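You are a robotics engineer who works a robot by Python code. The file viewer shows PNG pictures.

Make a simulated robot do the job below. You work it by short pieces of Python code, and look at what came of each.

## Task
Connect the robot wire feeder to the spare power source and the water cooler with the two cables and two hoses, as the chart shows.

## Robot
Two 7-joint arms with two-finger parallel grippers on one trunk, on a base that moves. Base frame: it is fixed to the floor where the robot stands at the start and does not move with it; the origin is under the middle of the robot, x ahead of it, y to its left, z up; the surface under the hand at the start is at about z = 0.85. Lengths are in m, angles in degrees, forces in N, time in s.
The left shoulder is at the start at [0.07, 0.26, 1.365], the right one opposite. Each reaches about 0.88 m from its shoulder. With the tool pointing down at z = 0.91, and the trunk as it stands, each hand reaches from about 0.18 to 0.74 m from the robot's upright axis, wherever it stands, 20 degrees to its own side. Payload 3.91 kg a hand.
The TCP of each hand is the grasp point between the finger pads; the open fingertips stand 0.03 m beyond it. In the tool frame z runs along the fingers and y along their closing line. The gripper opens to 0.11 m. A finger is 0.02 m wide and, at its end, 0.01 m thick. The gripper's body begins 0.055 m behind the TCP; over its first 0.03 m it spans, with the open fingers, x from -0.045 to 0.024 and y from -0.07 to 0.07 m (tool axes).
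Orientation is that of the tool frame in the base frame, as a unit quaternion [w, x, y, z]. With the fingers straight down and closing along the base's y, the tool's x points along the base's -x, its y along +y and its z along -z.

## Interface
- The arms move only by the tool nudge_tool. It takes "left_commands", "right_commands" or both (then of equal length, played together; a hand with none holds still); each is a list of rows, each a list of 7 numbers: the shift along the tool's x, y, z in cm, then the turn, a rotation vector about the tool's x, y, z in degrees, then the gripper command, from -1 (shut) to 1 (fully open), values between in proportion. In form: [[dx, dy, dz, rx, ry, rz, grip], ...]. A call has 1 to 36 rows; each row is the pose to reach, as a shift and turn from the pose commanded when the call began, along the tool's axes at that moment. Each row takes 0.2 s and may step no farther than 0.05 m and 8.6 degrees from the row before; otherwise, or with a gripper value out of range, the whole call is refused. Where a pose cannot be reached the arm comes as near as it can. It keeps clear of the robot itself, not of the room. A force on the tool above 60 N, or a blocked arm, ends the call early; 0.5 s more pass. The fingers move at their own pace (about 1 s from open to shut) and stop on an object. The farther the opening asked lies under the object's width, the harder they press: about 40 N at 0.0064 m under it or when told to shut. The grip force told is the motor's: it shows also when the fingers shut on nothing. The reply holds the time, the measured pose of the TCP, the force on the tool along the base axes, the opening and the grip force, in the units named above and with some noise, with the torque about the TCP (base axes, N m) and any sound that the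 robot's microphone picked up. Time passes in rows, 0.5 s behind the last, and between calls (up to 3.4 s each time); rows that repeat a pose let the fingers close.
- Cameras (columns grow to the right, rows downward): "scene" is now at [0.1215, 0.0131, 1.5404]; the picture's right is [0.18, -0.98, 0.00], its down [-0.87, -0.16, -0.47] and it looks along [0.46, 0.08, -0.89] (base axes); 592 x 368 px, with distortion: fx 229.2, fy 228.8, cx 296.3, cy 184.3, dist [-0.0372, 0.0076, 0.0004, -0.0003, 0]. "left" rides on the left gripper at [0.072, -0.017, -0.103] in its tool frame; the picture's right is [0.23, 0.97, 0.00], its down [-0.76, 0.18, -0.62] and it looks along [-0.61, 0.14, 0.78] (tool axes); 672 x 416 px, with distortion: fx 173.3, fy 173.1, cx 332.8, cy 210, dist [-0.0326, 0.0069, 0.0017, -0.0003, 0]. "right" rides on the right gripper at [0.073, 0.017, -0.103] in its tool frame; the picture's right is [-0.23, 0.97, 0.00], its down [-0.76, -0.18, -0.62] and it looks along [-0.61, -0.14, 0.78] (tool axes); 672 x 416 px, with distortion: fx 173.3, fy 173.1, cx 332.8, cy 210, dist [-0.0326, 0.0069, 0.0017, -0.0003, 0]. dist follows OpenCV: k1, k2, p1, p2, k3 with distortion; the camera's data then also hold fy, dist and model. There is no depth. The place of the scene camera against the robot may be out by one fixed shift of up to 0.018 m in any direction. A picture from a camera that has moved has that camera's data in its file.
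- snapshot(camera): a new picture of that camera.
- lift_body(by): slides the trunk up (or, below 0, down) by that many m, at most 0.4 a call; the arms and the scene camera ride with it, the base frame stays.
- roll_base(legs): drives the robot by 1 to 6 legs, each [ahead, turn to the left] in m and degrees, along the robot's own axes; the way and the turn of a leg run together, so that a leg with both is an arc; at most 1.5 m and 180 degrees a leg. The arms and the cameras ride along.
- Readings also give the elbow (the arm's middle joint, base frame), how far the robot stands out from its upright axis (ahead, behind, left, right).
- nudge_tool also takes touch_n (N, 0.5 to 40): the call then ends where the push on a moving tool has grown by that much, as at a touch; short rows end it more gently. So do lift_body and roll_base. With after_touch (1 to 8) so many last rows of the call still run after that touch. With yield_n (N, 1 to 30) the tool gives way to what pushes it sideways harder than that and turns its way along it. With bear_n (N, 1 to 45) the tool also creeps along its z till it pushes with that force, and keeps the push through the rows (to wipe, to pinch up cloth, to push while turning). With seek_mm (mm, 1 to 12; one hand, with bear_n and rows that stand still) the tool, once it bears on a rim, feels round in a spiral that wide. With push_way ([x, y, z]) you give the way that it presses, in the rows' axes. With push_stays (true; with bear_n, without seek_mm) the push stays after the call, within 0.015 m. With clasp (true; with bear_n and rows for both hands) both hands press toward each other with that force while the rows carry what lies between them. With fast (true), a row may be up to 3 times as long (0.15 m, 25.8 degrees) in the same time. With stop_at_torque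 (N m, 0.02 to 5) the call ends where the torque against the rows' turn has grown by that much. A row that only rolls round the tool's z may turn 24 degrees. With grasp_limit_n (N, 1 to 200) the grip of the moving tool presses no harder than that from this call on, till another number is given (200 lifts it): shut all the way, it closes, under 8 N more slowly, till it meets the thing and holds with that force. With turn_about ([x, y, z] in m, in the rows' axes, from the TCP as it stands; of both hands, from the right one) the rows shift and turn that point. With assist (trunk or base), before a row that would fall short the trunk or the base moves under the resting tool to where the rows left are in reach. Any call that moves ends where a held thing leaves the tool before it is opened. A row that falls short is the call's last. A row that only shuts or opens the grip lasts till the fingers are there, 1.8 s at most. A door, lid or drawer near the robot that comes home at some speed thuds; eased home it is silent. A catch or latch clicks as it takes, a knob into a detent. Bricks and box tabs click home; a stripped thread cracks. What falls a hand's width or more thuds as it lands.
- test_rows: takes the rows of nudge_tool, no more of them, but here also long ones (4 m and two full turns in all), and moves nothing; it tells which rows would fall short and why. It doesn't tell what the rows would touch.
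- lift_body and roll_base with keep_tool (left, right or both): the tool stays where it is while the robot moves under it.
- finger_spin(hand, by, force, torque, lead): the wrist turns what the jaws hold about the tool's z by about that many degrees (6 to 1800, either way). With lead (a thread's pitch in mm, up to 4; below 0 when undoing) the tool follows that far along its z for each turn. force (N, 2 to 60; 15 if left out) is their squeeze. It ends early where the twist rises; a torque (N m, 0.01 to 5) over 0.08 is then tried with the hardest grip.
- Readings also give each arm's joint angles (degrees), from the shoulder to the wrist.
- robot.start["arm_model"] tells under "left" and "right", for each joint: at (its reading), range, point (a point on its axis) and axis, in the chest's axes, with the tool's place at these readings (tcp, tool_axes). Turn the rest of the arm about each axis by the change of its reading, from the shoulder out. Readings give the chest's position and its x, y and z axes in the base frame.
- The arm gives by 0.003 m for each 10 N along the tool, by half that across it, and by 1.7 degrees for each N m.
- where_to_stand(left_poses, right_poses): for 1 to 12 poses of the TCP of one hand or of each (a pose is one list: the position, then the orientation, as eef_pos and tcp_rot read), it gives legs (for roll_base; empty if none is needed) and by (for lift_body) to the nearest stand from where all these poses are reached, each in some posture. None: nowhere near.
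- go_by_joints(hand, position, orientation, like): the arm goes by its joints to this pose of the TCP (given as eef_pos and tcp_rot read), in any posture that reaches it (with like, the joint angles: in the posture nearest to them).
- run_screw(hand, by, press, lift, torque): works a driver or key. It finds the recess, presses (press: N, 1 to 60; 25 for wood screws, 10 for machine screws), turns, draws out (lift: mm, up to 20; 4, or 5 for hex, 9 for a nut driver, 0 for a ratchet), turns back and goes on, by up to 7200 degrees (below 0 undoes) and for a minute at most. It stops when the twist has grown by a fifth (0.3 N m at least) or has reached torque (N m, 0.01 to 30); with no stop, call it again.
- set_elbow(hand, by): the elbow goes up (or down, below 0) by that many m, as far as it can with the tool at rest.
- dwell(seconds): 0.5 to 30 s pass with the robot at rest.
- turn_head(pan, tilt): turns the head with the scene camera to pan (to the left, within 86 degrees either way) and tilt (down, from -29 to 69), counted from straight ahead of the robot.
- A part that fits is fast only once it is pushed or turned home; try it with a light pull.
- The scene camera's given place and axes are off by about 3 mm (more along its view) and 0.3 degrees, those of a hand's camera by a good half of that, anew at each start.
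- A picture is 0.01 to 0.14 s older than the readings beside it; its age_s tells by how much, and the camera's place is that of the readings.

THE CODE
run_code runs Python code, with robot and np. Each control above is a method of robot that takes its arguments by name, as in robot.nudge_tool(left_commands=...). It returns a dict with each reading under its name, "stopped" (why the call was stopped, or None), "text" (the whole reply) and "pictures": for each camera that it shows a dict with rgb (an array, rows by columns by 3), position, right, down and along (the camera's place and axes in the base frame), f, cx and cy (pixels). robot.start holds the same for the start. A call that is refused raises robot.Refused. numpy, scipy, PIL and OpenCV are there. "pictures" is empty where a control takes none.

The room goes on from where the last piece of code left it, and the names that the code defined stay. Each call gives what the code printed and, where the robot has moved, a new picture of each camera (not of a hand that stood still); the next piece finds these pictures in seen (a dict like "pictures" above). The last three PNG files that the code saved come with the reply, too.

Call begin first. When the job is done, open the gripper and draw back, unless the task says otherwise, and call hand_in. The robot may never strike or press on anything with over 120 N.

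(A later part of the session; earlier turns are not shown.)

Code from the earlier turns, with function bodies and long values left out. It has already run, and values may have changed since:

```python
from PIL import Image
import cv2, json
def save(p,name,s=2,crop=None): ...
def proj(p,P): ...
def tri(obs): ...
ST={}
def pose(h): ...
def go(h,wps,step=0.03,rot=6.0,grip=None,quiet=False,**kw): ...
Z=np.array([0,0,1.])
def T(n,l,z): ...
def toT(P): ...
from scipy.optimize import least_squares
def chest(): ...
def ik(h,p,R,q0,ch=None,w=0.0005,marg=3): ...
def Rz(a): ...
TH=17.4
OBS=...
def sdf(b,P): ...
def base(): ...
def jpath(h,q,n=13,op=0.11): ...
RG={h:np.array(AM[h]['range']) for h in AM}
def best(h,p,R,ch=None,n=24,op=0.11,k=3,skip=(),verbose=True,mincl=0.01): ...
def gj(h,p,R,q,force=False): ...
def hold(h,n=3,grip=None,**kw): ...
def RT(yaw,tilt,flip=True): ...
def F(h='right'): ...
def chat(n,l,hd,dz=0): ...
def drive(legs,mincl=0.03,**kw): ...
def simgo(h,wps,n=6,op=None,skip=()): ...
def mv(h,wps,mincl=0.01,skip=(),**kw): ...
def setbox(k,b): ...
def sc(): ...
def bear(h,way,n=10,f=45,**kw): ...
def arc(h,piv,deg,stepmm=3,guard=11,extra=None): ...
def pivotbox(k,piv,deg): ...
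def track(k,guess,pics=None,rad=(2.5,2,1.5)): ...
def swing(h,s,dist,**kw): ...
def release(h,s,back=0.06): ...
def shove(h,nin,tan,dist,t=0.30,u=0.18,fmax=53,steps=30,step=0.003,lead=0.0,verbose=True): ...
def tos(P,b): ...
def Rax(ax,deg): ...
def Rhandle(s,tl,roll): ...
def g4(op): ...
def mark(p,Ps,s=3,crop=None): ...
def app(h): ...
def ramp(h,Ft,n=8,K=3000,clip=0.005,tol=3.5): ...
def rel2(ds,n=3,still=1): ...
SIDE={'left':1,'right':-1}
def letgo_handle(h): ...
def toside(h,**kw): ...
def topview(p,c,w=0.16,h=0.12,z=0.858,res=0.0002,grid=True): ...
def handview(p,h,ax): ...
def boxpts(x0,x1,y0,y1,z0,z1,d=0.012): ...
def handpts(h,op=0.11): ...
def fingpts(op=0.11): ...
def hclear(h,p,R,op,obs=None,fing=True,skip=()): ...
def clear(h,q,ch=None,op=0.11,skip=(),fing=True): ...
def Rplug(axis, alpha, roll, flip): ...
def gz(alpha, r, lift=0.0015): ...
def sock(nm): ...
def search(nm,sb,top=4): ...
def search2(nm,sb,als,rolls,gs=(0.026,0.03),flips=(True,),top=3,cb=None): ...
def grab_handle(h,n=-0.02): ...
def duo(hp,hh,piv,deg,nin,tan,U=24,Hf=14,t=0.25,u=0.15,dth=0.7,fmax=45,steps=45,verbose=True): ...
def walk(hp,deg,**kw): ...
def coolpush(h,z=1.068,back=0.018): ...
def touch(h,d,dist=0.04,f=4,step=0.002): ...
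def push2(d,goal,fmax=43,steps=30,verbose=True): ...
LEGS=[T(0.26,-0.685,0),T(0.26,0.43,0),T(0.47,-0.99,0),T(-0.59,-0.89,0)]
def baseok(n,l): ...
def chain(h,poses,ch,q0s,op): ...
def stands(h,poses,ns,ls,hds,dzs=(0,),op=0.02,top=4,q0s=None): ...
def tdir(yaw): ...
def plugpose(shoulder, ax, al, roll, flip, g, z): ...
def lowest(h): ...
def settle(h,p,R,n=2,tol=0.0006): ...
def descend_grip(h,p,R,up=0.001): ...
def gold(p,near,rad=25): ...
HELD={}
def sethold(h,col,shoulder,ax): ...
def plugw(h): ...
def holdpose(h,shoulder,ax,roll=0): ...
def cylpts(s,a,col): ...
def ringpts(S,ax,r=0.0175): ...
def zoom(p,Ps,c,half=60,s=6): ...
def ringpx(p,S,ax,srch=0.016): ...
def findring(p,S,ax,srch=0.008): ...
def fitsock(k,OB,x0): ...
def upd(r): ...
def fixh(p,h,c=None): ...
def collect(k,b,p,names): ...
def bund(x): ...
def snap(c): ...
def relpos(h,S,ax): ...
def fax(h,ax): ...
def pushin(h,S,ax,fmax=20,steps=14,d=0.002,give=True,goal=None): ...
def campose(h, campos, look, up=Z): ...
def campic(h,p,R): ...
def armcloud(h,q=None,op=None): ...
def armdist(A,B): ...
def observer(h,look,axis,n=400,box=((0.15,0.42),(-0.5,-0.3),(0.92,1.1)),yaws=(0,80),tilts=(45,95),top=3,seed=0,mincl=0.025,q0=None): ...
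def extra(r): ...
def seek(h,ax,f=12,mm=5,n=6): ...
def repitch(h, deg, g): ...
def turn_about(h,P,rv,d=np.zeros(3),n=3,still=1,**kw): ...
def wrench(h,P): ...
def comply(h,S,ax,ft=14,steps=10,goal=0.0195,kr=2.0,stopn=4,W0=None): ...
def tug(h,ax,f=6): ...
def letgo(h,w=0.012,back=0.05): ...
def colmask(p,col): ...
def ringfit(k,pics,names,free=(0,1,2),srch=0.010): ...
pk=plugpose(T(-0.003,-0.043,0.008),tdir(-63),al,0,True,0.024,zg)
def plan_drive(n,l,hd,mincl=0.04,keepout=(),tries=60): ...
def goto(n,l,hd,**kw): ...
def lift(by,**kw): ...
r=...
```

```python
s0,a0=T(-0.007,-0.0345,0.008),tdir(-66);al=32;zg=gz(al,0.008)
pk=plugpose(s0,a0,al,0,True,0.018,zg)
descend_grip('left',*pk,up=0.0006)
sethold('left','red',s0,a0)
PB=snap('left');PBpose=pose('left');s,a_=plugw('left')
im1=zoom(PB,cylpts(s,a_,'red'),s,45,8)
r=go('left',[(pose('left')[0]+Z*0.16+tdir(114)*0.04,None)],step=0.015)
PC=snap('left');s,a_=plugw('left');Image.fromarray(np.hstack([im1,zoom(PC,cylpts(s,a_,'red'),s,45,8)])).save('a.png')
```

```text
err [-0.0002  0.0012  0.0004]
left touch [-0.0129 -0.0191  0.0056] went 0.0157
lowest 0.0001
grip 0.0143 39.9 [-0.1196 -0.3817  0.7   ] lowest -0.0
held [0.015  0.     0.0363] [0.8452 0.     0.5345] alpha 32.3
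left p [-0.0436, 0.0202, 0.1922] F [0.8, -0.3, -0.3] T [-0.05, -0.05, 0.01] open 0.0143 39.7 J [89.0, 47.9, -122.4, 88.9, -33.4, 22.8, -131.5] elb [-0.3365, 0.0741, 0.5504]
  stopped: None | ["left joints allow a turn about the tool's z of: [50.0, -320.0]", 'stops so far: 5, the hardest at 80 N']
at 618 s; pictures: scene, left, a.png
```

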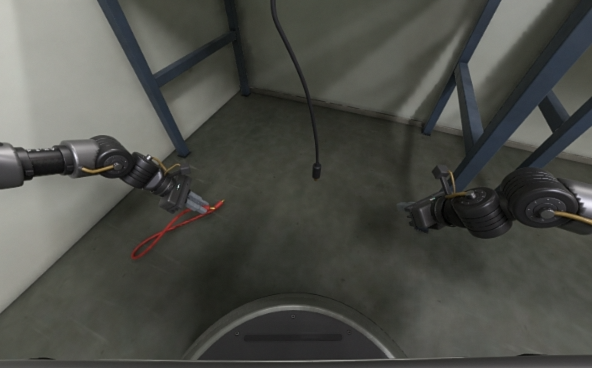

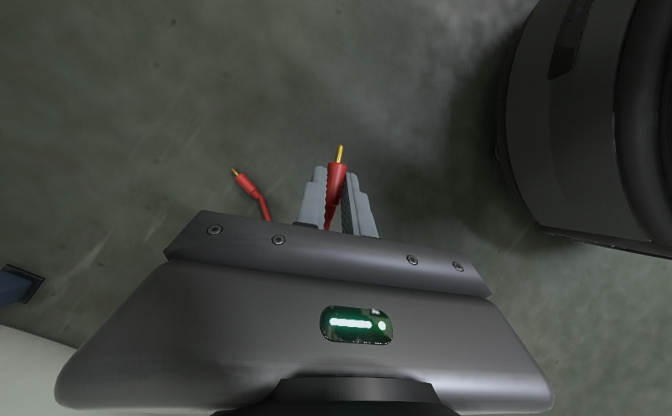

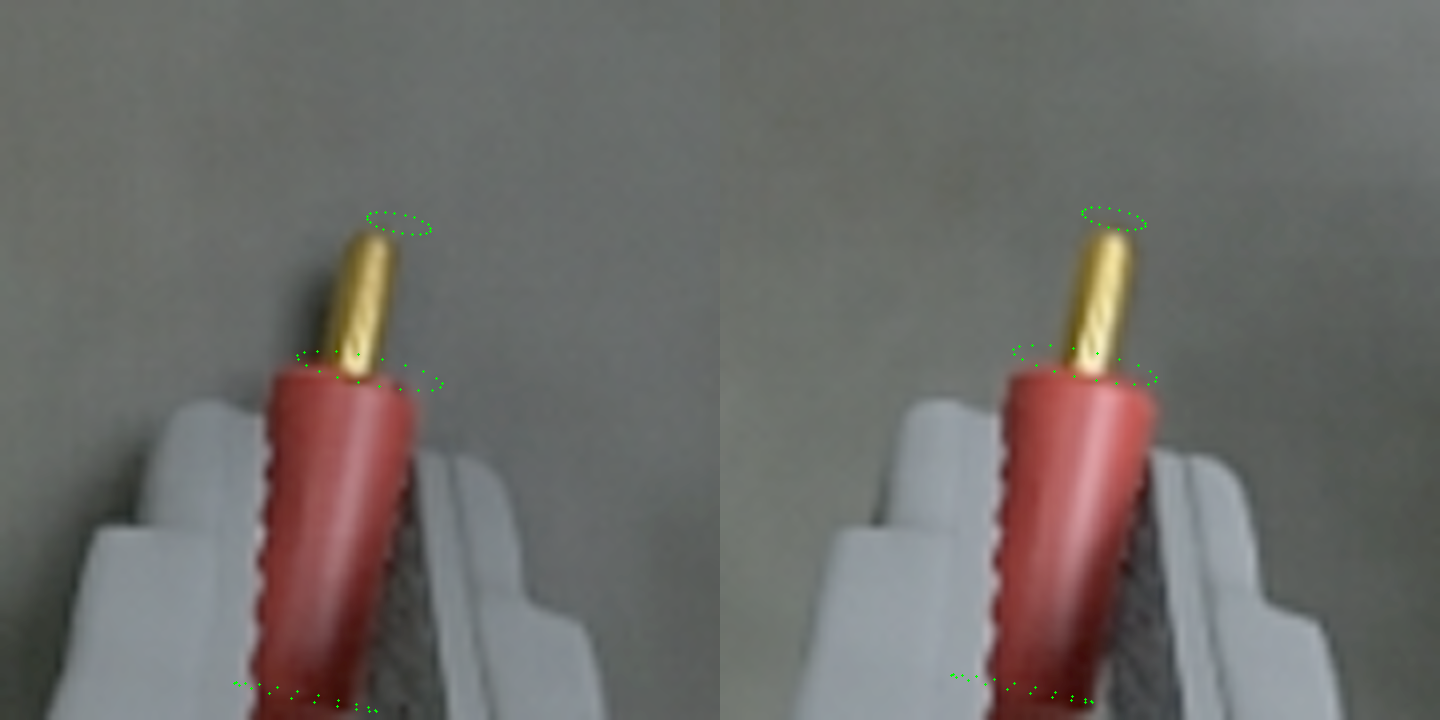

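```python
import inspect
print(base(),chest())
print(pose('left'),pose('right'))
```

```text
(array([-0.2818, -0.5494,  0.    ]), 38.5) (array([-0.2774, -0.5474,  0.5722]), array([[ 0.781 , -0.6245,  0.0001],
       [ 0.6245,  0.781 ,  0.0002],
       [-0.0002, -0.0001,  1.    ]]))
(array([-0.0436,  0.0202,  0.1922]), array([[ 0.5571, -0.7529,  0.3504],
       [-0.6356, -0.6581, -0.4036],
       [ 0.5345,  0.0021, -0.8452]])) (array([ 0.2749, -0.4917,  0.2721]), array([[ 0.3375,  0.896 ,  0.2884],
       [ 0.687 , -0.444 ,  0.5753],
       [ 0.6435,  0.004 , -0.7654]]))
at 618 s; pictures: none, as the robot has not moved
```

```python
lift(0.39)
print(toT(pose('left')[0]),toT(pose('right')[0]),ST['left_opening'],F('left'))
s=sc();save(s,'a.png',2)
```

```text
chest [-0.2777, -0.5476, 0.96] None
[-0.0352  0.0323  0.5822] [ 0.1145 -0.5519  0.6632] 0.0143 [-0.3874  0.4358 -1.    ]
at 625 s; pictures: scene, right, left, a.png
```

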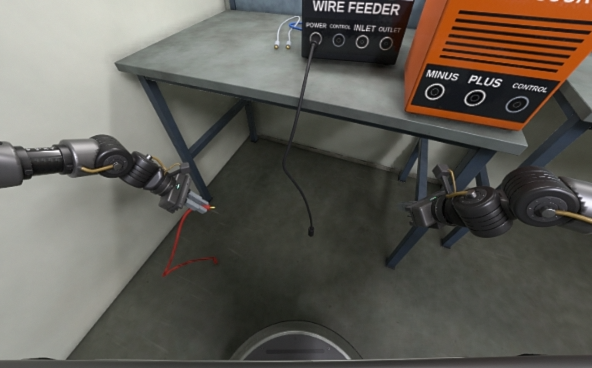

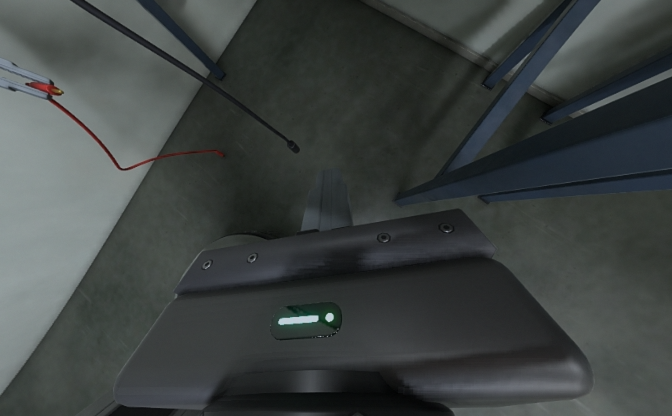

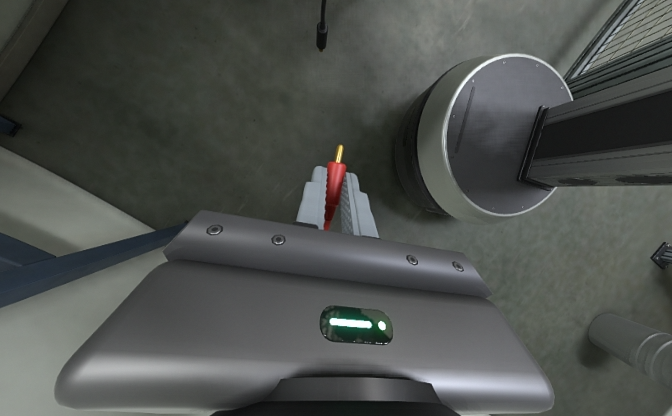

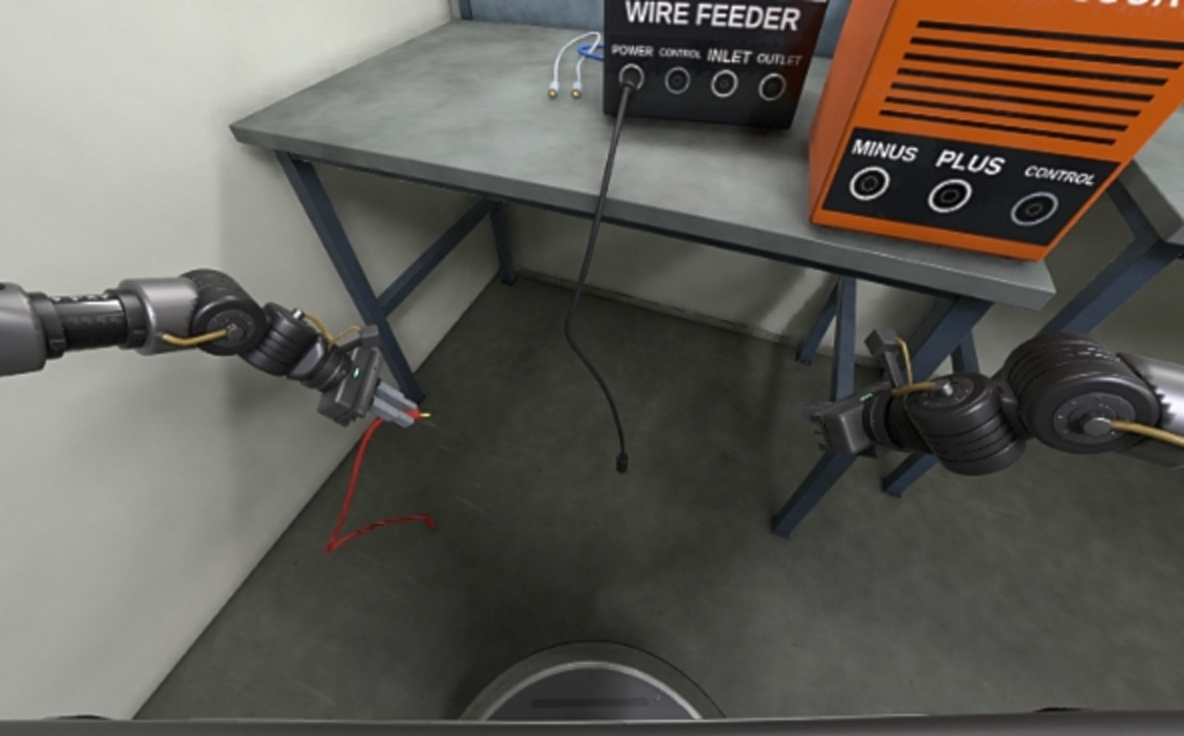

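```python
lift(0.40)
print(toT(pose('left')[0]),toT(pose('right')[0]),ST['left_opening'],F('left'))
s=sc();save(s,'a.png',2)
print(ST['left_joint angles'],ST['right_joint angles'])
```

```text
chest [-0.2773, -0.5475, 1.3594] None
[-0.0358  0.0321  0.9815] [ 0.114  -0.5512  1.0623] 0.0143 [-0.3219  0.3105 -0.8   ]
[89.8, 47.7, -123.3, 89.3, -33.0, 22.7, -130.9] [65.6, 68.6, -82.6, 133.5, -45.5, -37.4, -70.4]
at 634 s; pictures: scene, right, left, a.png
```

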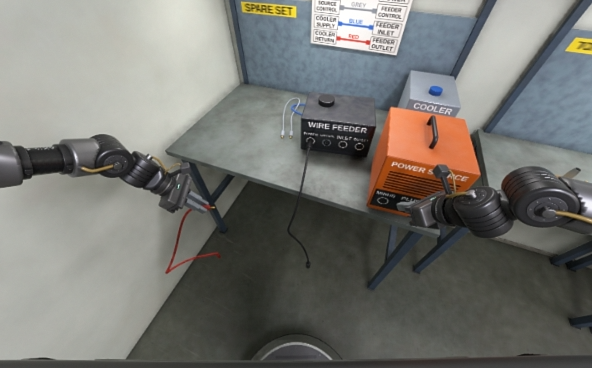

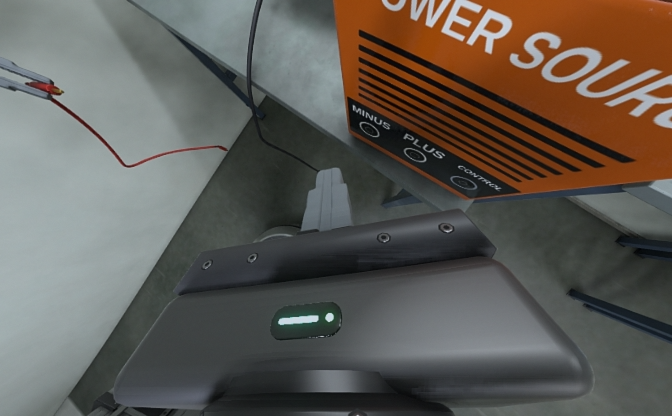

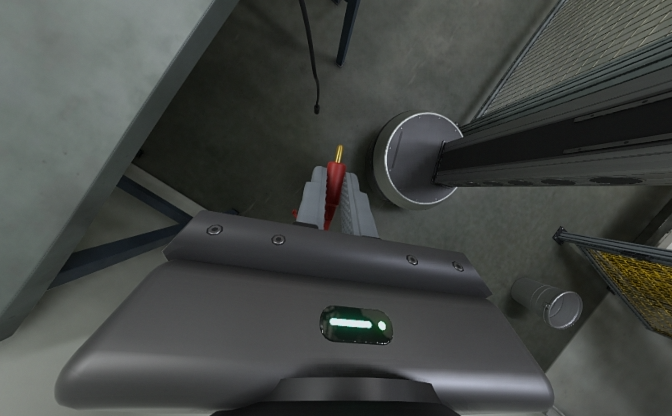

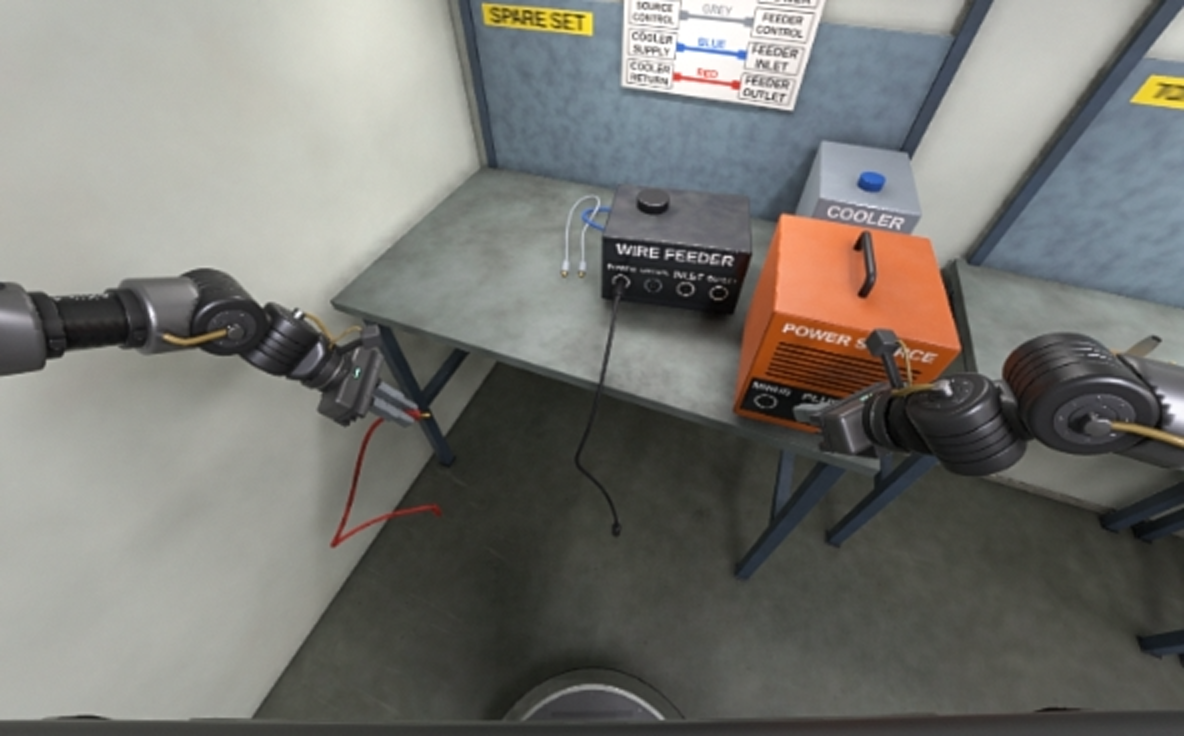

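```python
s=sc();r_=snap('right')
X,e=tri([(s,219,255),(r_,224,148)]);print(toT(X),e)
K,e=tri([(s,167,272),(r_,127,166)]);print(toT(K),e)
Image.fromarray(np.hstack([zoom(s,None,X,30,10),zoom(r_,None,X,30,10)])).save('a.png')
print(proj(s,X),proj(r_,X))
print(toT(plugw('left')[0]),toT(plugw('left')[1]))
```

```text
[-0.0069  0.1319  0.4439] [0.0002, 0.0002]
[-0.2059  0.1339  0.7332] [0.002, 0.002]
[[219.0103 255.0375]] [[223.9833 147.9593]]
[-0.023   0.0027  0.9587] [ 0.4024 -0.9155 -0.0035]
at 635 s; pictures: a.png
```

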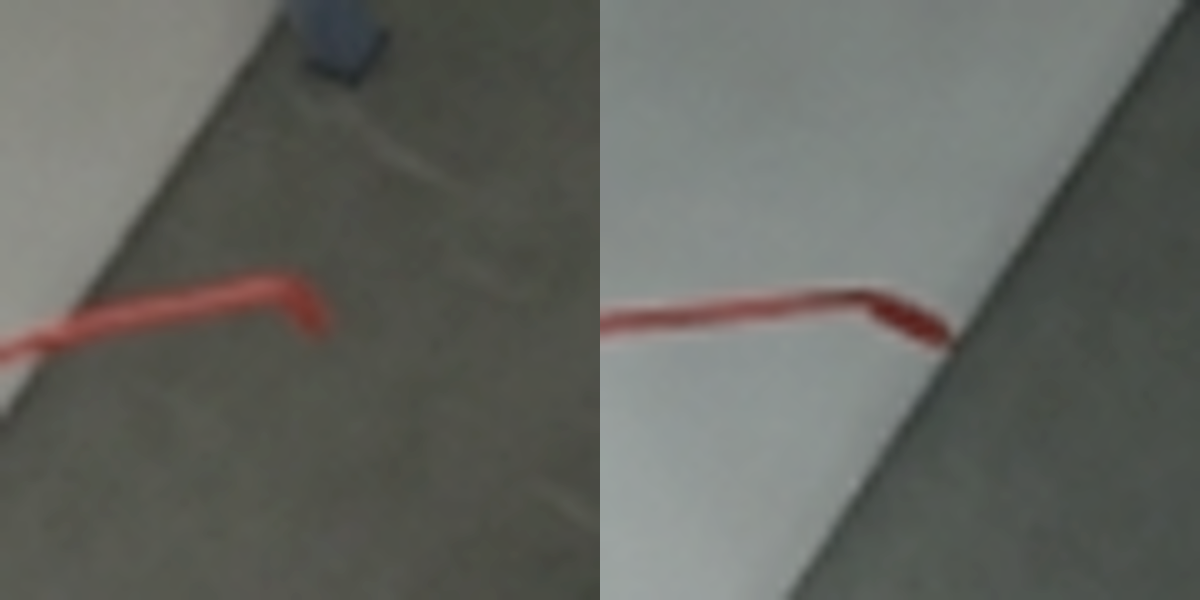

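```python
S,ax=sock('RETURN');print(toT(S),toT(ax))
res=[]
for flip in(True,False):
  for al in(-10,0,5,10,15,20,25):
    for roll in(-90,-80,-70,-60):
      for g in(0.02,0.026):
        c=[]
        for d in(0,0.022):
            p,R=plugpose(S-ax*d,ax,al,roll,flip,g,0.02);c.append(hclear('right',p,R,0.0143,fing=False)[0])
        p,R=plugpose(S,ax,al,roll,flip,g,0.02);cf=(fingpts(0.0143)@R.T+p-S)@ax
        res.append((min(c),flip,al,roll,g,round(-cf.max(),4)))
res.sort(key=lambda x:-x[0][0])
for x in res[:25]: print(x)
```

```text
[ 0.6277 -0.6545  0.917 ] [0.9996 0.0282 0.    ]
((0.024, 'hand-source'), False, 15, -80, 0.026, np.float64(0.0138))
((0.022, 'hand-source'), False, 20, -80, 0.02, np.float64(0.0072))
((0.021, 'hand-cooler'), False, 15, -80, 0.02, np.float64(0.0078))
((0.02, 'hand-cooler'), True, 10, -80, 0.026, np.float64(0.0144))
((0.02, 'hand-cooler'), False, 10, -80, 0.026, np.float64(0.0144))
((0.02, 'hand-source'), False, 15, -70, 0.026, np.float64(0.0138))
((0.018, 'hand-source'), True, 15, -80, 0.02, np.float64(0.0078))
((0.018, 'hand-source'), False, 20, -70, 0.02, np.float64(0.0072))
((0.017, 'hand-source'), True, 15, -80, 0.026, np.float64(0.0138))
((0.017, 'hand-source'), False, 20, -80, 0.026, np.float64(0.0132))
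((0.016, 'hand-cooler'), True, 10, -80, 0.02, np.float64(0.0084))
((0.016, 'hand-cooler'), False, 10, -80, 0.02, np.float64(0.0084))
((0.016, 'hand-cooler'), False, 15, -70, 0.02, np.float64(0.0078))
((0.016, 'hand-source'), False, 25, -80, 0.02, np.float64(0.0067))
((0.015, 'hand-cooler'), True, 5, -80, 0.026, np.float64(0.0152))
((0.015, 'hand-cooler'), True, 10, -70, 0.026, np.float64(0.0144))
((0.015, 'hand-cooler'), False, 5, -80, 0.026, np.float64(0.0152))
((0.015, 'hand-cooler'), False, 10, -70, 0.026, np.float64(0.0144))
((0.013, 'hand-table'), True, 0, -90, 0.026, np.float64(0.016))
((0.013, 'hand-table'), True, 5, -90, 0.02, np.float64(0.0092))
((0.013, 'hand-table'), True, 5, -90, 0.026, np.float64(0.0152))
((0.013, 'hand-table'), True, 10, -90, 0.02, np.float64(0.0084))
((0.013, 'hand-table'), True, 10, -90, 0.026, np.float64(0.0144))
((0.013, 'hand-table'), True, 15, -90, 0.02, np.float64(0.0078))
((0.013, 'hand-table'), True, 15, -90, 0.026, np.float64(0.0138))
at 635 s; pictures: none, as the robot has not moved
```

```python
import time;t0=time.time()
for flip in(True,False):
    p,R=plugpose(S,ax,12,-76,flip,0.023,0.02)
    print('flip',flip,toT(p),toT(R[:,2]))
    for st in[(-0.04,-0.55,0,0),(-0.04,-0.55,0,-0.12),(-0.04,-0.5,-20,-0.1),(-0.04,-0.62,10,-0.1)]:
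        print(st,baseok(*st[:2]));o=best('right',p,R,chat(*st),n=14,op=0.0143,k=2)
print(time.time()-t0)
```

```text
flip True [ 0.6011 -0.6742  0.9217] [ 0.1811  0.9546 -0.2366]
(-0.04, -0.55, 0, 0) False
   27 [ 54.  20. -85.  36. -18.  56. -53.] [ 0.33 -0.91  1.15] [(0.017, 'hand-cooler'), (0.029, 'hand-table')]
   27 [ 54.  20. -85.  36. -18.  56. -53.] [ 0.33 -0.91  1.15] [(0.017, 'hand-cooler'), (0.029, 'hand-table')]
(-0.04, -0.55, 0, -0.12) False
   30 [ 58.  33. -73.  66. -29.  39. -48.] [ 0.32 -0.99  1.08] [(0.017, 'hand-cooler'), (0.029, 'hand-table')]
   30 [ 57.  32. -70.  65. -32.  38. -50.] [ 0.32 -0.99  1.07] [(0.017, 'hand-cooler'), (0.029, 'hand-table')]
(-0.04, -0.5, -20, -0.1) True
(-0.04, -0.62, 10, -0.1) False
   30 [ 47.  40. -63.  76. -25.  28. -48.] [ 0.34 -1.04  1.06] [(0.017, 'hand-cooler'), (0.029, 'hand-table')]
   30 [ 45.  38. -57.  76. -31.  27. -51.] [ 0.34 -1.04  1.06] [(0.017, 'hand-cooler'), (0.029, 'hand-table')]
flip False [ 0.6011 -0.6742  0.9217] [ 0.1811  0.9546 -0.2366]
(-0.04, -0.55, 0, 0) False
   27 [ 54.  21. -90.  38.  -9.  56. 134.] [ 0.33 -0.92  1.15] [(0.017, 'hand-cooler'), (0.029, 'hand-table')]
   27 [ 55.  21. -91.  38.  -8.  56. 136.] [ 0.33 -0.92  1.15] [(0.017, 'hand-cooler'), (0.029, 'hand-table')]
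(-0.04, -0.55, 0, -0.12) False
   30 [ 62.  34. -84.  67. -17.  40. 140.] [ 0.32 -1.    1.09] [(0.017, 'hand-cooler'), (0.029, 'hand-table')]
   19 [  68.   34. -102.   68.    3.   41.  153.] [ 0.33 -1.    1.12] [(0.017, 'hand-cooler'), (0.029, 'hand-table')]
(-0.04, -0.5, -20, -0.1) True
(-0.04, -0.62, 10, -0.1) False
   29 [ 56.  42. -83.  78.  -8.  30. 143.] [ 0.36 -1.05  1.1 ] [(0.017, 'hand-cooler'), (0.029, 'hand-table')]
   23 [ 61.  42. -94.  78.   2.  30. 149.] [ 0.37 -1.05  1.12] [(0.017, 'hand-cooler'), (0.029, 'hand-table')]
8.950170755386353
at 635 s; pictures: none, as the robot has not moved
```

```python
for l in(-0.45,-0.5,-0.55,-0.6,-0.65): print(l,[n for n in(-0.14,-0.12,-0.1,-0.08,-0.06,-0.04,-0.02,0) if baseok(n,l)])
p,R=plugpose(S,ax,12,-76,True,0.023,0.02)
pa=T(0.575,-0.76,0.93);pb=T(0.55,-0.80,1.2)
o=stands('right',[(p,R),(pa,R),(pb,R)],(-0.06,-0.09),(-0.5,-0.56,-0.62),(0,12),dzs=(-0.05,-0.12),op=0.0143,top=8,q0s=[[58,33,-73,66,-29,39,-48]])
```

```text
-0.45 [-0.14, -0.12, -0.1, -0.08, -0.06, -0.04, -0.02, 0]
-0.5 [-0.14, -0.12, -0.1, -0.08, -0.06, -0.04, -0.02]
-0.55 [-0.14, -0.12, -0.1, -0.08, -0.06]
-0.6 [-0.14, -0.12, -0.1, -0.08]
-0.65 [-0.14, -0.12, -0.1, -0.08]
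(25, (-0.06, -0.5, 0, -0.12), (0.073, 'arm-table2'), [array([ 62.,  33., -77.,  56., -30.,  49., -50.]), array([ 62.,  43., -78.,  59., -32.,  55., -52.]), array([ 82.,  58., -67.,  81., -47.,  51., -32.])])
(25, (-0.06, -0.5, 12, -0.05), (0.073, 'arm-table2'), [array([ 46.,  47., -69.,  60., -22.,  49., -52.]), array([ 44.,  55., -69.,  61., -22.,  57., -54.]), array([ 58.,  78., -56.,  92., -33.,  50., -31.])])
(25, (-0.06, -0.5, 12, -0.12), (0.073, 'arm-table2'), [array([ 49.,  53., -66.,  73., -24.,  43., -46.]), array([ 46.,  62., -65.,  74., -24.,  51., -47.]), array([ 67.,  78., -53.,  93., -42.,  50., -27.])])
(25, (-0.06, -0.56, 0, -0.05), (0.073, 'arm-table2'), [array([ 58.,  22., -81.,  43., -24.,  51., -53.]), array([ 57.,  34., -81.,  51., -25.,  54., -54.]), array([ 73.,  54., -67.,  87., -37.,  42., -31.])])
(25, (-0.06, -0.56, 0, -0.12), (0.073, 'arm-table2'), [array([ 60.,  29., -75.,  59., -29.,  41., -49.]), array([ 59.,  40., -74.,  65., -31.,  46., -50.]), array([ 79.,  54., -62.,  87., -44.,  42., -26.])])
(25, (-0.06, -0.56, 12, -0.05), (0.073, 'arm-table2'), [array([ 46.,  42., -69.,  63., -21.,  42., -51.]), array([ 43.,  52., -67.,  68., -21.,  48., -51.]), array([ 57.,  74., -54.,  99., -31.,  41., -26.])])
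(25, (-0.06, -0.56, 12, -0.12), (0.073, 'arm-table2'), [array([ 48.,  48., -62.,  75., -27.,  35., -47.]), array([ 44.,  58., -60.,  79., -26.,  42., -47.]), array([ 63.,  74., -47.,  99., -40.,  41., -21.])])
(25, (-0.09, -0.5, 12, -0.12), (0.073, 'arm-table2'), [array([ 52.,  48., -62.,  62., -34.,  46., -53.]), array([ 50.,  57., -63.,  63., -35.,  54., -55.]), array([ 70.,  72., -51.,  83., -52.,  51., -35.])])
at 635 s; pictures: none, as the robot has not moved
```

```python
pL,RL=pose('left')
for tgt in[(-0.05,-0.25,1.35),(-0.05,-0.3,1.4),(0.0,-0.3,1.4),(-0.05,-0.15,1.4)]:
  for yaw,tilt in[(-66,32),(-66,55),(-50,55),(-40,70)]:
    w=[(pL+Z*0.25,RL),(T(*tgt),RT(yaw,tilt))]
    print(tgt,yaw,tilt,simgo('left',w,n=4))
```

```text
(-0.05, -0.25, 1.35) -66 32 ((0.221, 'arm-lwall'), 24, np.float64(0.0), array([128.,  29., -97., 120., -47.,  27., -67.]))
(-0.05, -0.25, 1.35) -66 55 ((0.221, 'arm-lwall'), 16, np.float64(0.0), array([117.,  42., -96., 128., -30.,  14., -71.]))
(-0.05, -0.25, 1.35) -50 55 ((0.221, 'arm-lwall'), 9, np.float64(0.0), array([122.,  40., -97., 135., -34.,  -3., -54.]))
(-0.05, -0.25, 1.35) -40 70 ((0.216, 'arm-lwall'), 1, np.float64(0.025), array([ 135.,   36., -128.,  143.,   -0.,  -28.,  -60.]))
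(-0.05, -0.3, 1.4) -66 32 ((0.221, 'arm-lwall'), 25, np.float64(0.0), array([132.,  23., -92., 115., -48.,  31., -61.]))
(-0.05, -0.3, 1.4) -66 55 ((0.221, 'arm-lwall'), 19, np.float64(0.0), array([122.,  34., -91., 125., -31.,  14., -62.]))
(-0.05, -0.3, 1.4) -50 55 ((0.221, 'arm-lwall'), 12, np.float64(0.0), array([128.,  32., -93., 132., -36.,  -0., -44.]))
(-0.05, -0.3, 1.4) -40 70 ((0.221, 'arm-lwall'), 2, np.float64(0.0), array([127.,  32., -96., 142., -31., -28., -37.]))
(0.0, -0.3, 1.4) -66 32 ((0.221, 'arm-lwall'), 25, np.float64(0.0), array([129.,  18., -94., 104., -50.,  33., -69.]))
(0.0, -0.3, 1.4) -66 55 ((0.221, 'arm-lwall'), 25, np.float64(0.0), array([119.,  30., -91., 115., -33.,  18., -68.]))
(0.0, -0.3, 1.4) -50 55 ((0.221, 'arm-lwall'), 21, np.float64(0.0), array([124.,  29., -93., 123., -37.,   2., -51.]))
(0.0, -0.3, 1.4) -40 70 ((0.221, 'arm-lwall'), 11, np.float64(0.0), array([121.,  31., -95., 133., -30., -24., -46.]))
(-0.05, -0.15, 1.4) -66 32 ((0.221, 'arm-lwall'), 25, np.float64(0.0), array([ 133.,   39., -100.,  111.,  -55.,   41.,  -84.]))
(-0.05, -0.15, 1.4) -66 55 ((0.221, 'arm-lwall'), 25, np.float64(0.0), array([122.,  52., -95., 118., -35.,  34., -80.]))
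(-0.05, -0.15, 1.4) -50 55 ((0.221, 'arm-lwall'), 18, np.float64(0.0), array([126.,  54., -96., 126., -37.,  18., -65.]))
(-0.05, -0.15, 1.4) -40 70 ((0.21, 'arm-lwall'), 8, np.float64(0.0), array([122.,  60., -98., 136., -27.,  -3., -62.]))
at 635 s; pictures: none, as the robot has not moved
```

```python
r=mv('left',[(pL+Z*0.28,RL),(T(0.0,-0.28,1.40),RT(-66,32))],step=0.022)
upd(robot.dwell(seconds=2))
s=sc();r_=snap('right');save(s,'a.png',2)
```

```text
sim ((0.222, 'arm-lwall'), 24, np.float64(0.0), array([129.,  21., -95., 105., -51.,  34., -71.]))
left [ 0.0018 -0.2786  1.4009] F [ 0.1011 -0.3461 -1.7   ] J [129.0, 20.6, -94.7, 104.3, -51.0, 33.7, -71.3]
at 643 s; pictures: scene, left, a.png
```

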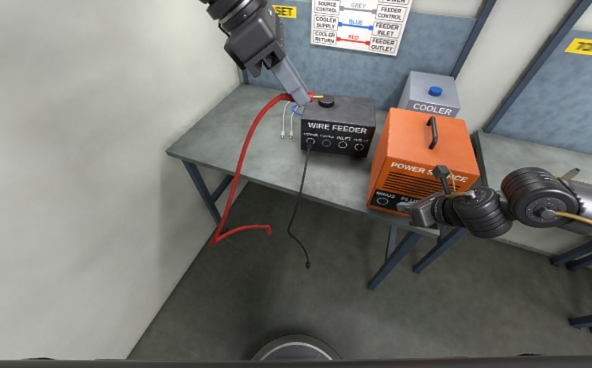

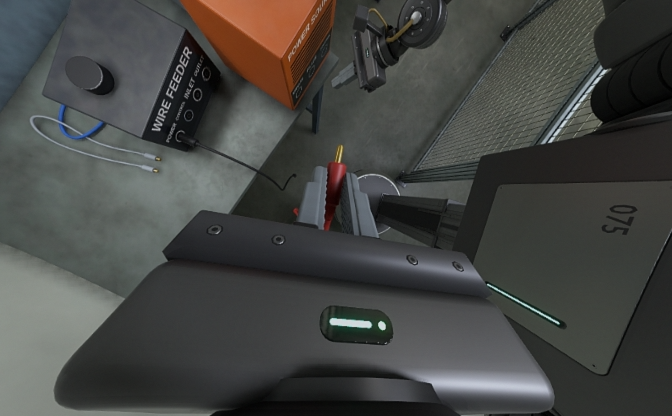

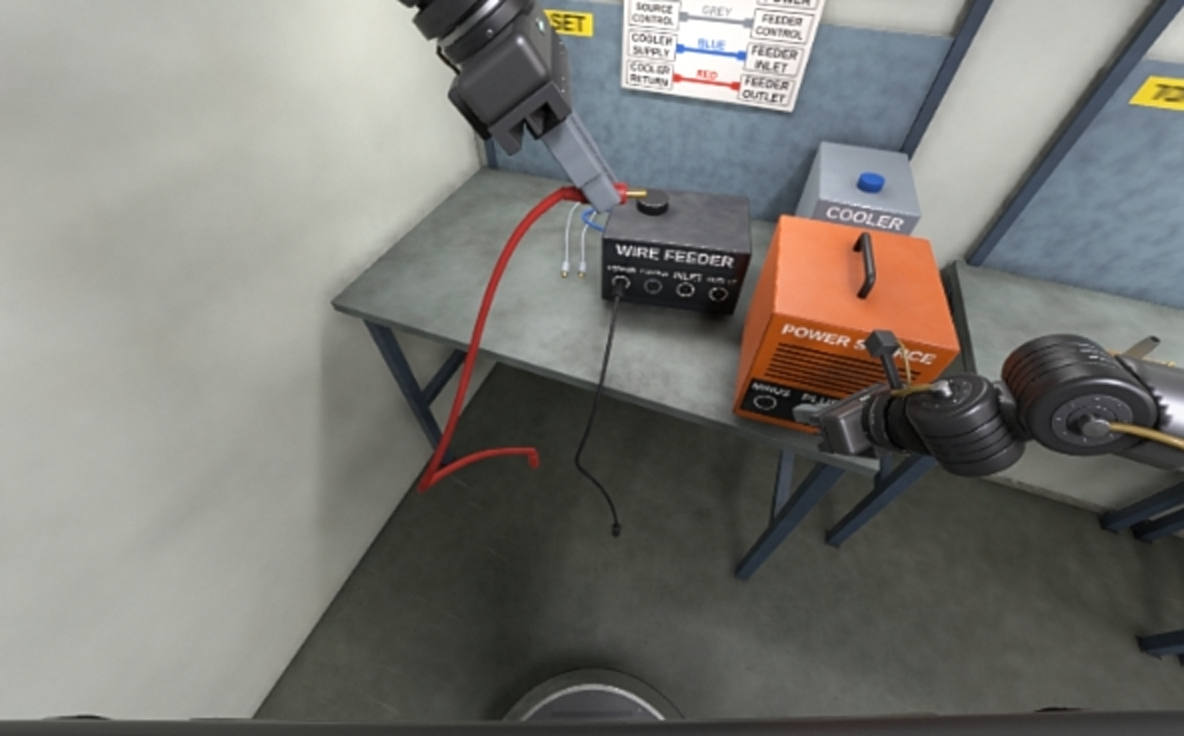

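```python
sh,a=plugw('left')
Image.fromarray(zoom(s,cylpts(sh,a,'red'),sh,40,10)).save('a.png')
l_=snap('left')
X,e=tri([(s,266.5,229),(l_,295,211)]);print(toT(X),e)
Xg=T(0.03,-0.18,0.865)
for yaw,tilt in[(60,90),(70,80),(50,90),(80,85)]:
    R=RT(yaw,tilt);p=Xg-R[:,2]*0.13
    print(yaw,tilt,simgo('right',[(T(0.0,-0.5,1.0),None),(p,R),(Xg,R)],n=4))
```

```text
[ 0.0208 -0.1695  0.8665] [0.0007, 0.0007]
60 90 ((0.125, 'fing-source'), 2, np.float64(0.0), array([  14.,    1.,  -59.,   62.,   19.,   17., -160.]))
70 80 ((0.125, 'fing-source'), 2, np.float64(0.0), array([  23.,   10.,  -71.,   70.,   14.,    3., -150.]))
50 90 ((0.125, 'fing-source'), 1, np.float64(0.0), array([  11.,   -4.,  -56.,   60.,   28.,   15., -164.]))
80 85 ((0.125, 'fing-source'), 2, np.float64(0.0), array([  29.,   11.,  -78.,   62.,   13.,   18., -143.]))
at 646 s; pictures: a.png
```

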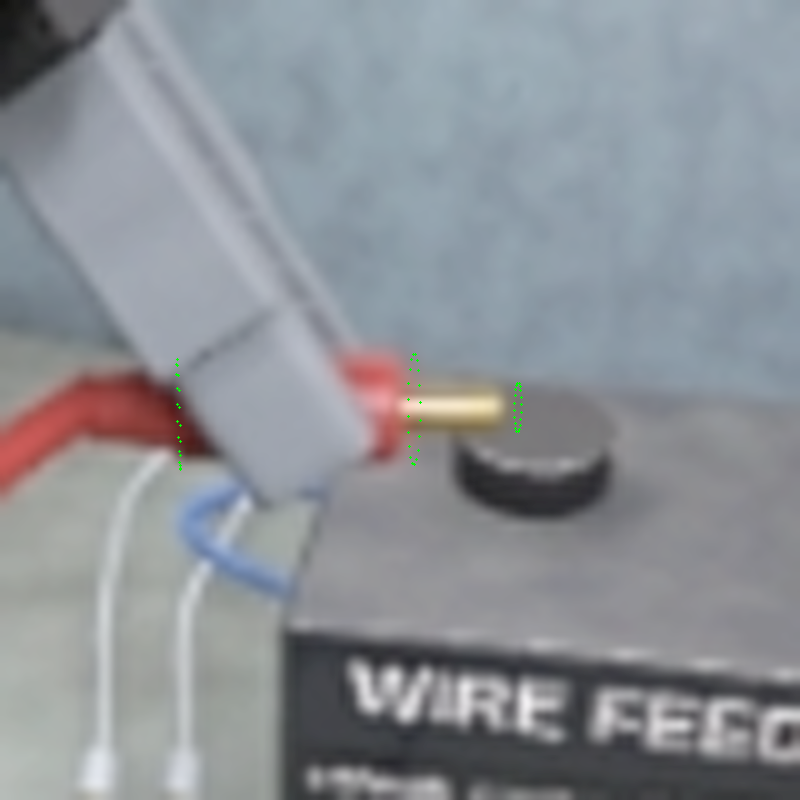

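```python
HELD['left']['s']=HELD['left']['s']-0.002*HELD['left']['a']
print(RG['right'].T)
for yaw,tilt in[(60,78),(75,78)]:
    R=RT(yaw,tilt,False);p=X-R[:,2]*0.14
    print(yaw,tilt,toT(p));o=best('right',p,R,n=16,op=0.05,k=3)
    for _,q,_,_ in o[:2]: print(jpath('right',q,op=0.0), ik('right',X-R[:,2]*0.02,R,q)[0].round())
```

```text
[[ -66.  -23. -147.    2.  -84. -115. -172.]
 [ 170.  147.  147.  144.   84.  115.  172.]]
60 78 [-0.0477 -0.2881  0.8956]
   30 [ 10.  23. -77.  99.  33. -12.  19.] [-0.16 -0.74  1.01] [(0.239, 'hand-table'), (0.249, 'arm-fence')]
   30 [ 19.  24. -91.  98.  44. -15.  24.] [-0.12 -0.73  1.02] [(0.239, 'hand-table'), (0.249, 'arm-fence')]
   30 [ 19.  24. -92.  98.  44. -15.  25.] [-0.12 -0.73  1.02] [(0.239, 'hand-table'), (0.249, 'arm-fence')]
(0.097, 'hand-source', np.float64(0.17)) [ 19.   8. -73.  76.  26.  -8.  26.]
(0.095, 'hand-source', np.float64(0.17)) [ 25.  10. -86.  75.  34. -11.  35.]
75 78 [-0.0147 -0.3018  0.8956]
   30 [ 29.  32. -93.  96.  27.  -4.  37.] [-0.06 -0.76  1.06] [(0.19, 'hand-table'), (0.222, 'hand-apron')]
   30 [ 18.  31. -74.  97.  13.  -2.  30.] [-0.1  -0.77  1.04] [(0.19, 'hand-table'), (0.222, 'hand-apron')]
   30 [  2.  22. -43.  97. -12.  -2.  16.] [-0.19 -0.76  1.  ] [(0.19, 'hand-table'), (0.222, 'hand-apron')]
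(0.087, 'hand-source', np.float64(0.25)) [ 33.  14. -90.  74.  22.  -1.  42.]
(0.087, 'hand-source', np.float64(0.25)) [ 25.  13. -74.  75.  10.   1.  32.]
at 646 s; pictures: none, as the robot has not moved
```

```python
R=RT(68,78,False);p=X-R[:,2]*0.13
r=gj('right',p,R,[24,28,-85,97,28,-8,30])
hold('right',4,grip=g4(0.06))
r_=snap('right');s=sc()
Image.fromarray(np.hstack([zoom(r_,X[None],X,50,7),zoom(s,X[None],X,25,14)])).save('a.png');print(proj(r_,X),proj(s,X))
```

```text
ik [ 21.  27. -86.  97.  29.  -9.  30.] 0.0 path (0.09, 'hand-source', np.float64(0.25))
right p [0.0605, -0.2822, 0.8925] F [0.2, -0.1, -0.2] T [-0.02, -0.05, 0.0] open 0.0 31.4 J [20.4, 27.1, -84.7, 96.4, 28.9, -8.8, 29.5] elb [0.1265, -0.7427, 1.0348]
  stopped: None | ['stops so far: 5, the hardest at 80 N']
[[330.9113 142.2198]] [[266.7824 229.0153]]
at 650 s; pictures: scene, right, a.png
```

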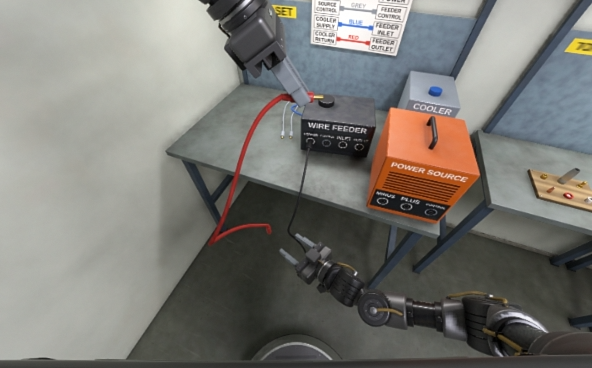

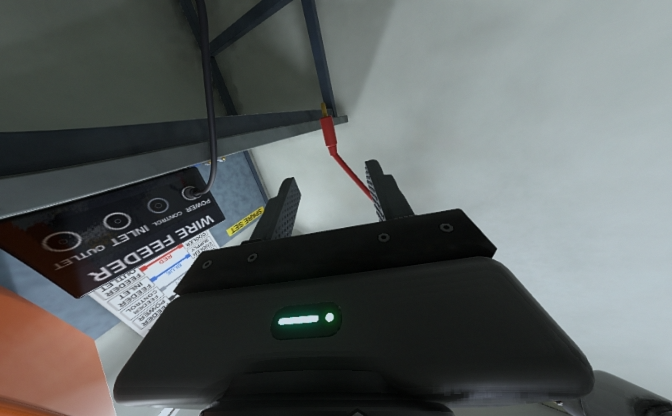

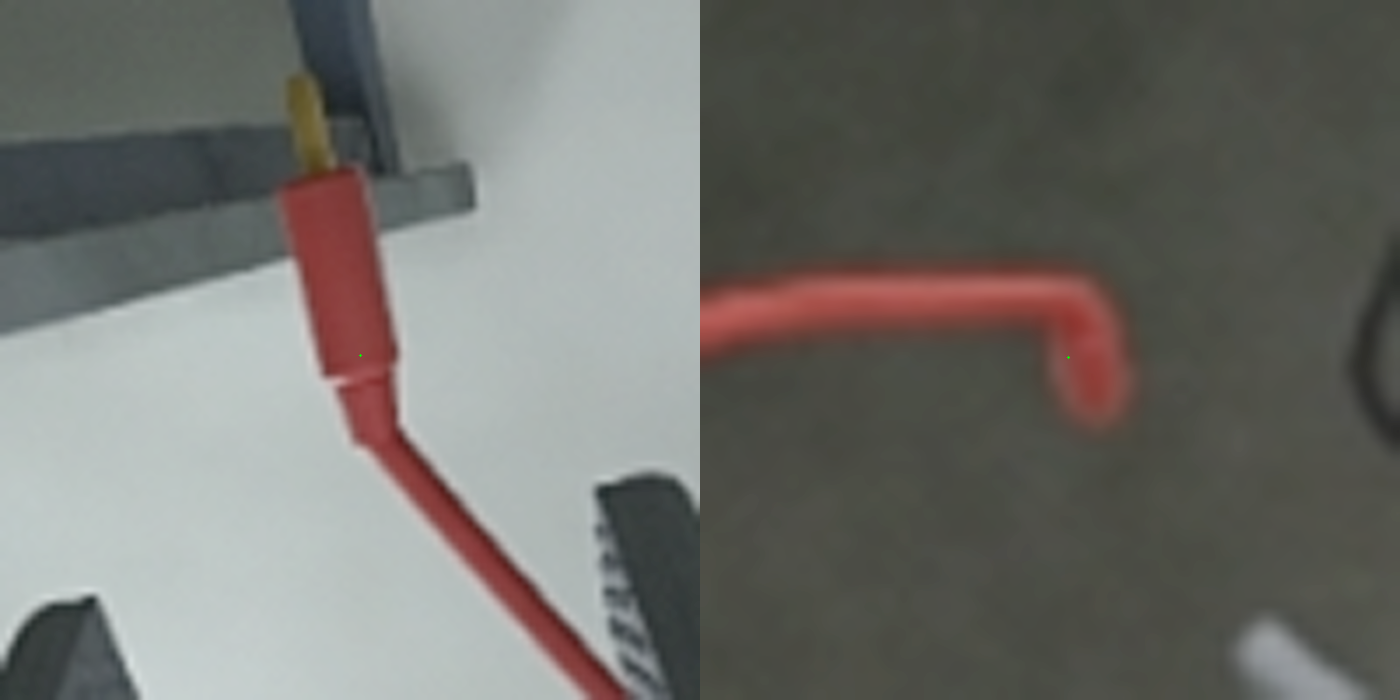

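```python
rA=r_
R2=RT(100,78,False);p2=X-R2[:,2]*0.11
r=mv('right',[(p2,R2)],step=0.02)
rB=snap('right');s=sc()
Image.fromarray(np.hstack([zoom(rA,None,X,50,7),zoom(rB,None,X,50,7)])).save('a.png');print(proj(rA,X),proj(rB,X))
```

```text
sim ((0.1, 'wrist-source'), 50, np.float64(0.0), array([ 42.,  27., -91.,  75.,   1.,  26.,  44.]))
right [ 0.0392 -0.2762  0.8886] F [0.0299 0.0954 0.    ] J [41.6, 27.3, -89.4, 74.7, -0.3, 26.3, 42.8]
[[330.9113 142.2198]] [[330.7415 146.499 ]]
at 652 s; pictures: scene, right, a.png
```

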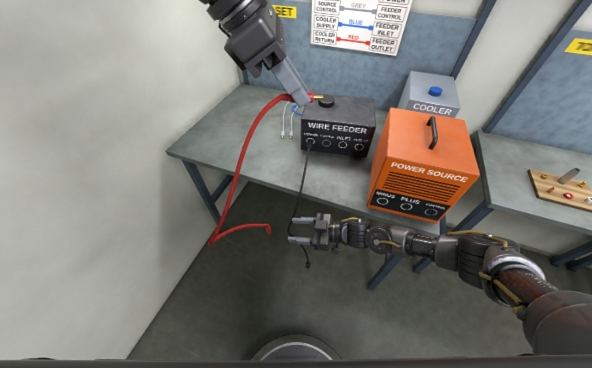

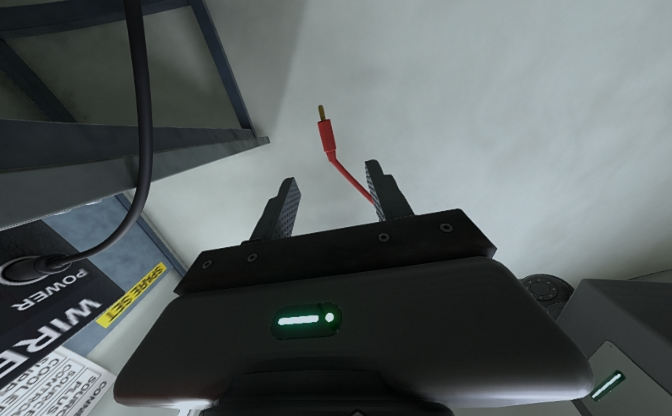

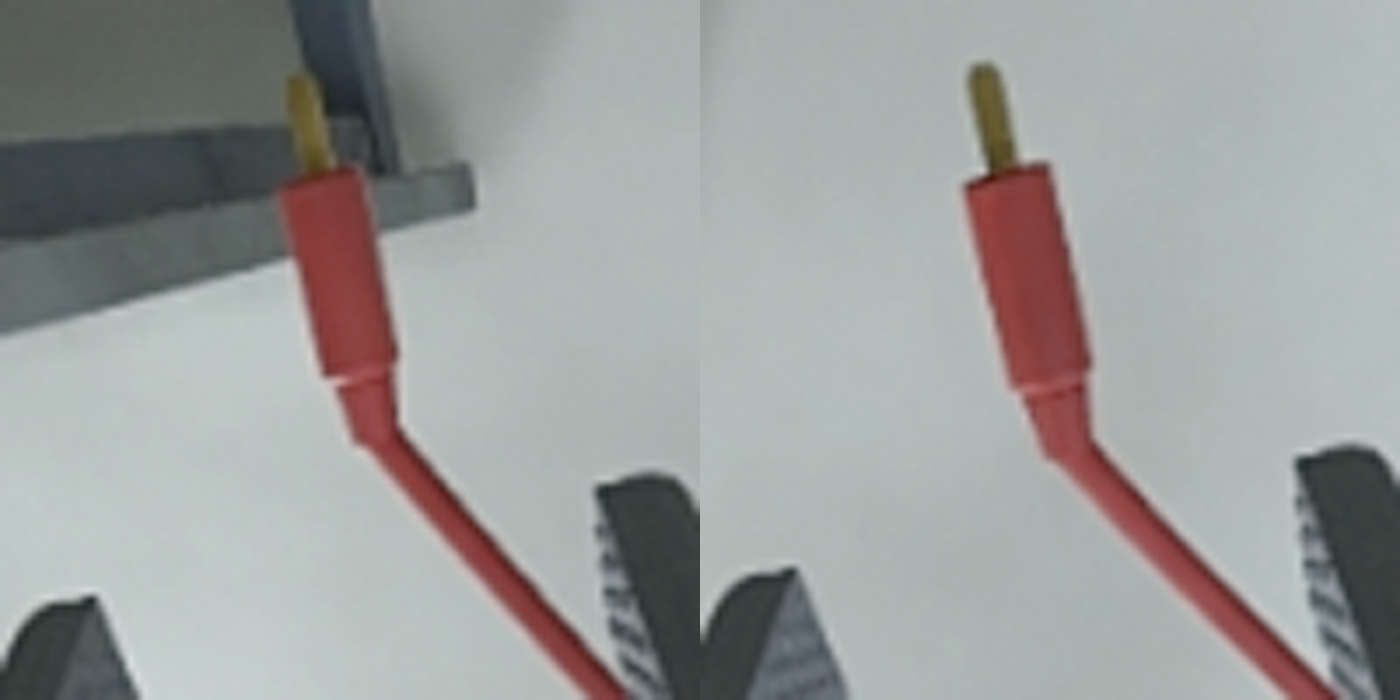

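```python
def zuv(p,c,half,s,x,y):
    u,v=proj(p,c)[0];H,W=p['rgb'].shape[:2];x0=int(np.clip(u-half,0,W-2*half));y0=int(np.clip(v-half,0,H-2*half))
    return np.array([x0+x/s-.5,y0+y/s-.5])
def fitplug(obs,s0,a0):
    def f(x):
        a=x[3:]/np.linalg.norm(x[3:]);return np.r_[np.concatenate([proj(p,x[:3]+a*t)[0]-uv for p,t,uv in obs]),(np.linalg.norm(x[3:])-1)*10]
    o=least_squares(f,np.r_[s0,a0],x_scale=[.01]*3+[.3]*3);a=o.x[3:]/np.linalg.norm(o.x[3:]);print('res',o.fun[:-1].round(1));return o.x[:3],a
ts=[0.016,0,-0.036,-0.048]
obs=[(rA,t,zuv(rA,X,50,7,*q)) for t,q in zip(ts,[(300,72),(321,176),(362,368),(376,438)])]+[(rB,t,zuv(rB,X,50,7,*q)) for t,q in zip(ts,[(283,63),(308,175),(352,378),(368,452)])]
sh,a=fitplug(obs,X-Z*0.03,-Z);print(toT(sh),toT(a))
for i in range(4): print(toT(tri([(obs[i][0],*obs[i][2]),(obs[i+4][0],*obs[i+4][2])])[0]))
def airpose(sh,a,zdir,al,g,z,flip=True):
    w=zdir-a*(zdir@a);w/=np.linalg.norm(w);al=np.radians(al)
    zt=w*np.cos(al)+a*np.sin(al);xt=(a*np.cos(al)-w*np.sin(al))*(1 if flip else -1)
    R=np.c_[xt,np.cross(zt,xt),zt];return sh-a*g-zt*z,R
pg,Rg=airpose(sh,a,tdir(80),12,0.023,0.02)
print(toT(pg),toT(Rg[:,2]),toT(Rg[:,0]));print(simgo('right',[(pg-Rg[:,2]*0.05,Rg),(pg,Rg)]))
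Image.fromarray(np.hstack([zoom(rB,cylpts(sh,a,'red'),X,50,7),zoom(s,cylpts(sh,a,'red'),X,25,14)])).save('a.png')
```

```text
res [ 0.1  0.6  0.  -0.3  0.2  1.1  0.  -0.   0.   0.  -0.3 -1.   0.1  0.5 -0.2 -0.8]
[ 0.0221 -0.1661  0.8347] [-0.0135  0.0061 -0.9999]
[ 0.0219 -0.1659  0.8183]
[ 0.0221 -0.1665  0.8354]
[ 0.0225 -0.1664  0.8696]
[ 0.0227 -0.1667  0.8831]
[ 0.0191 -0.1856  0.8618] [ 0.1671  0.9645 -0.2043] [-0.0493 -0.1988 -0.9788]
((0.115, 'hand-table'), 36, np.float64(0.0), array([ 32.,  13., -84.,  69.,  13.,   7.,  40.]))
at 652 s; pictures: a.png
```

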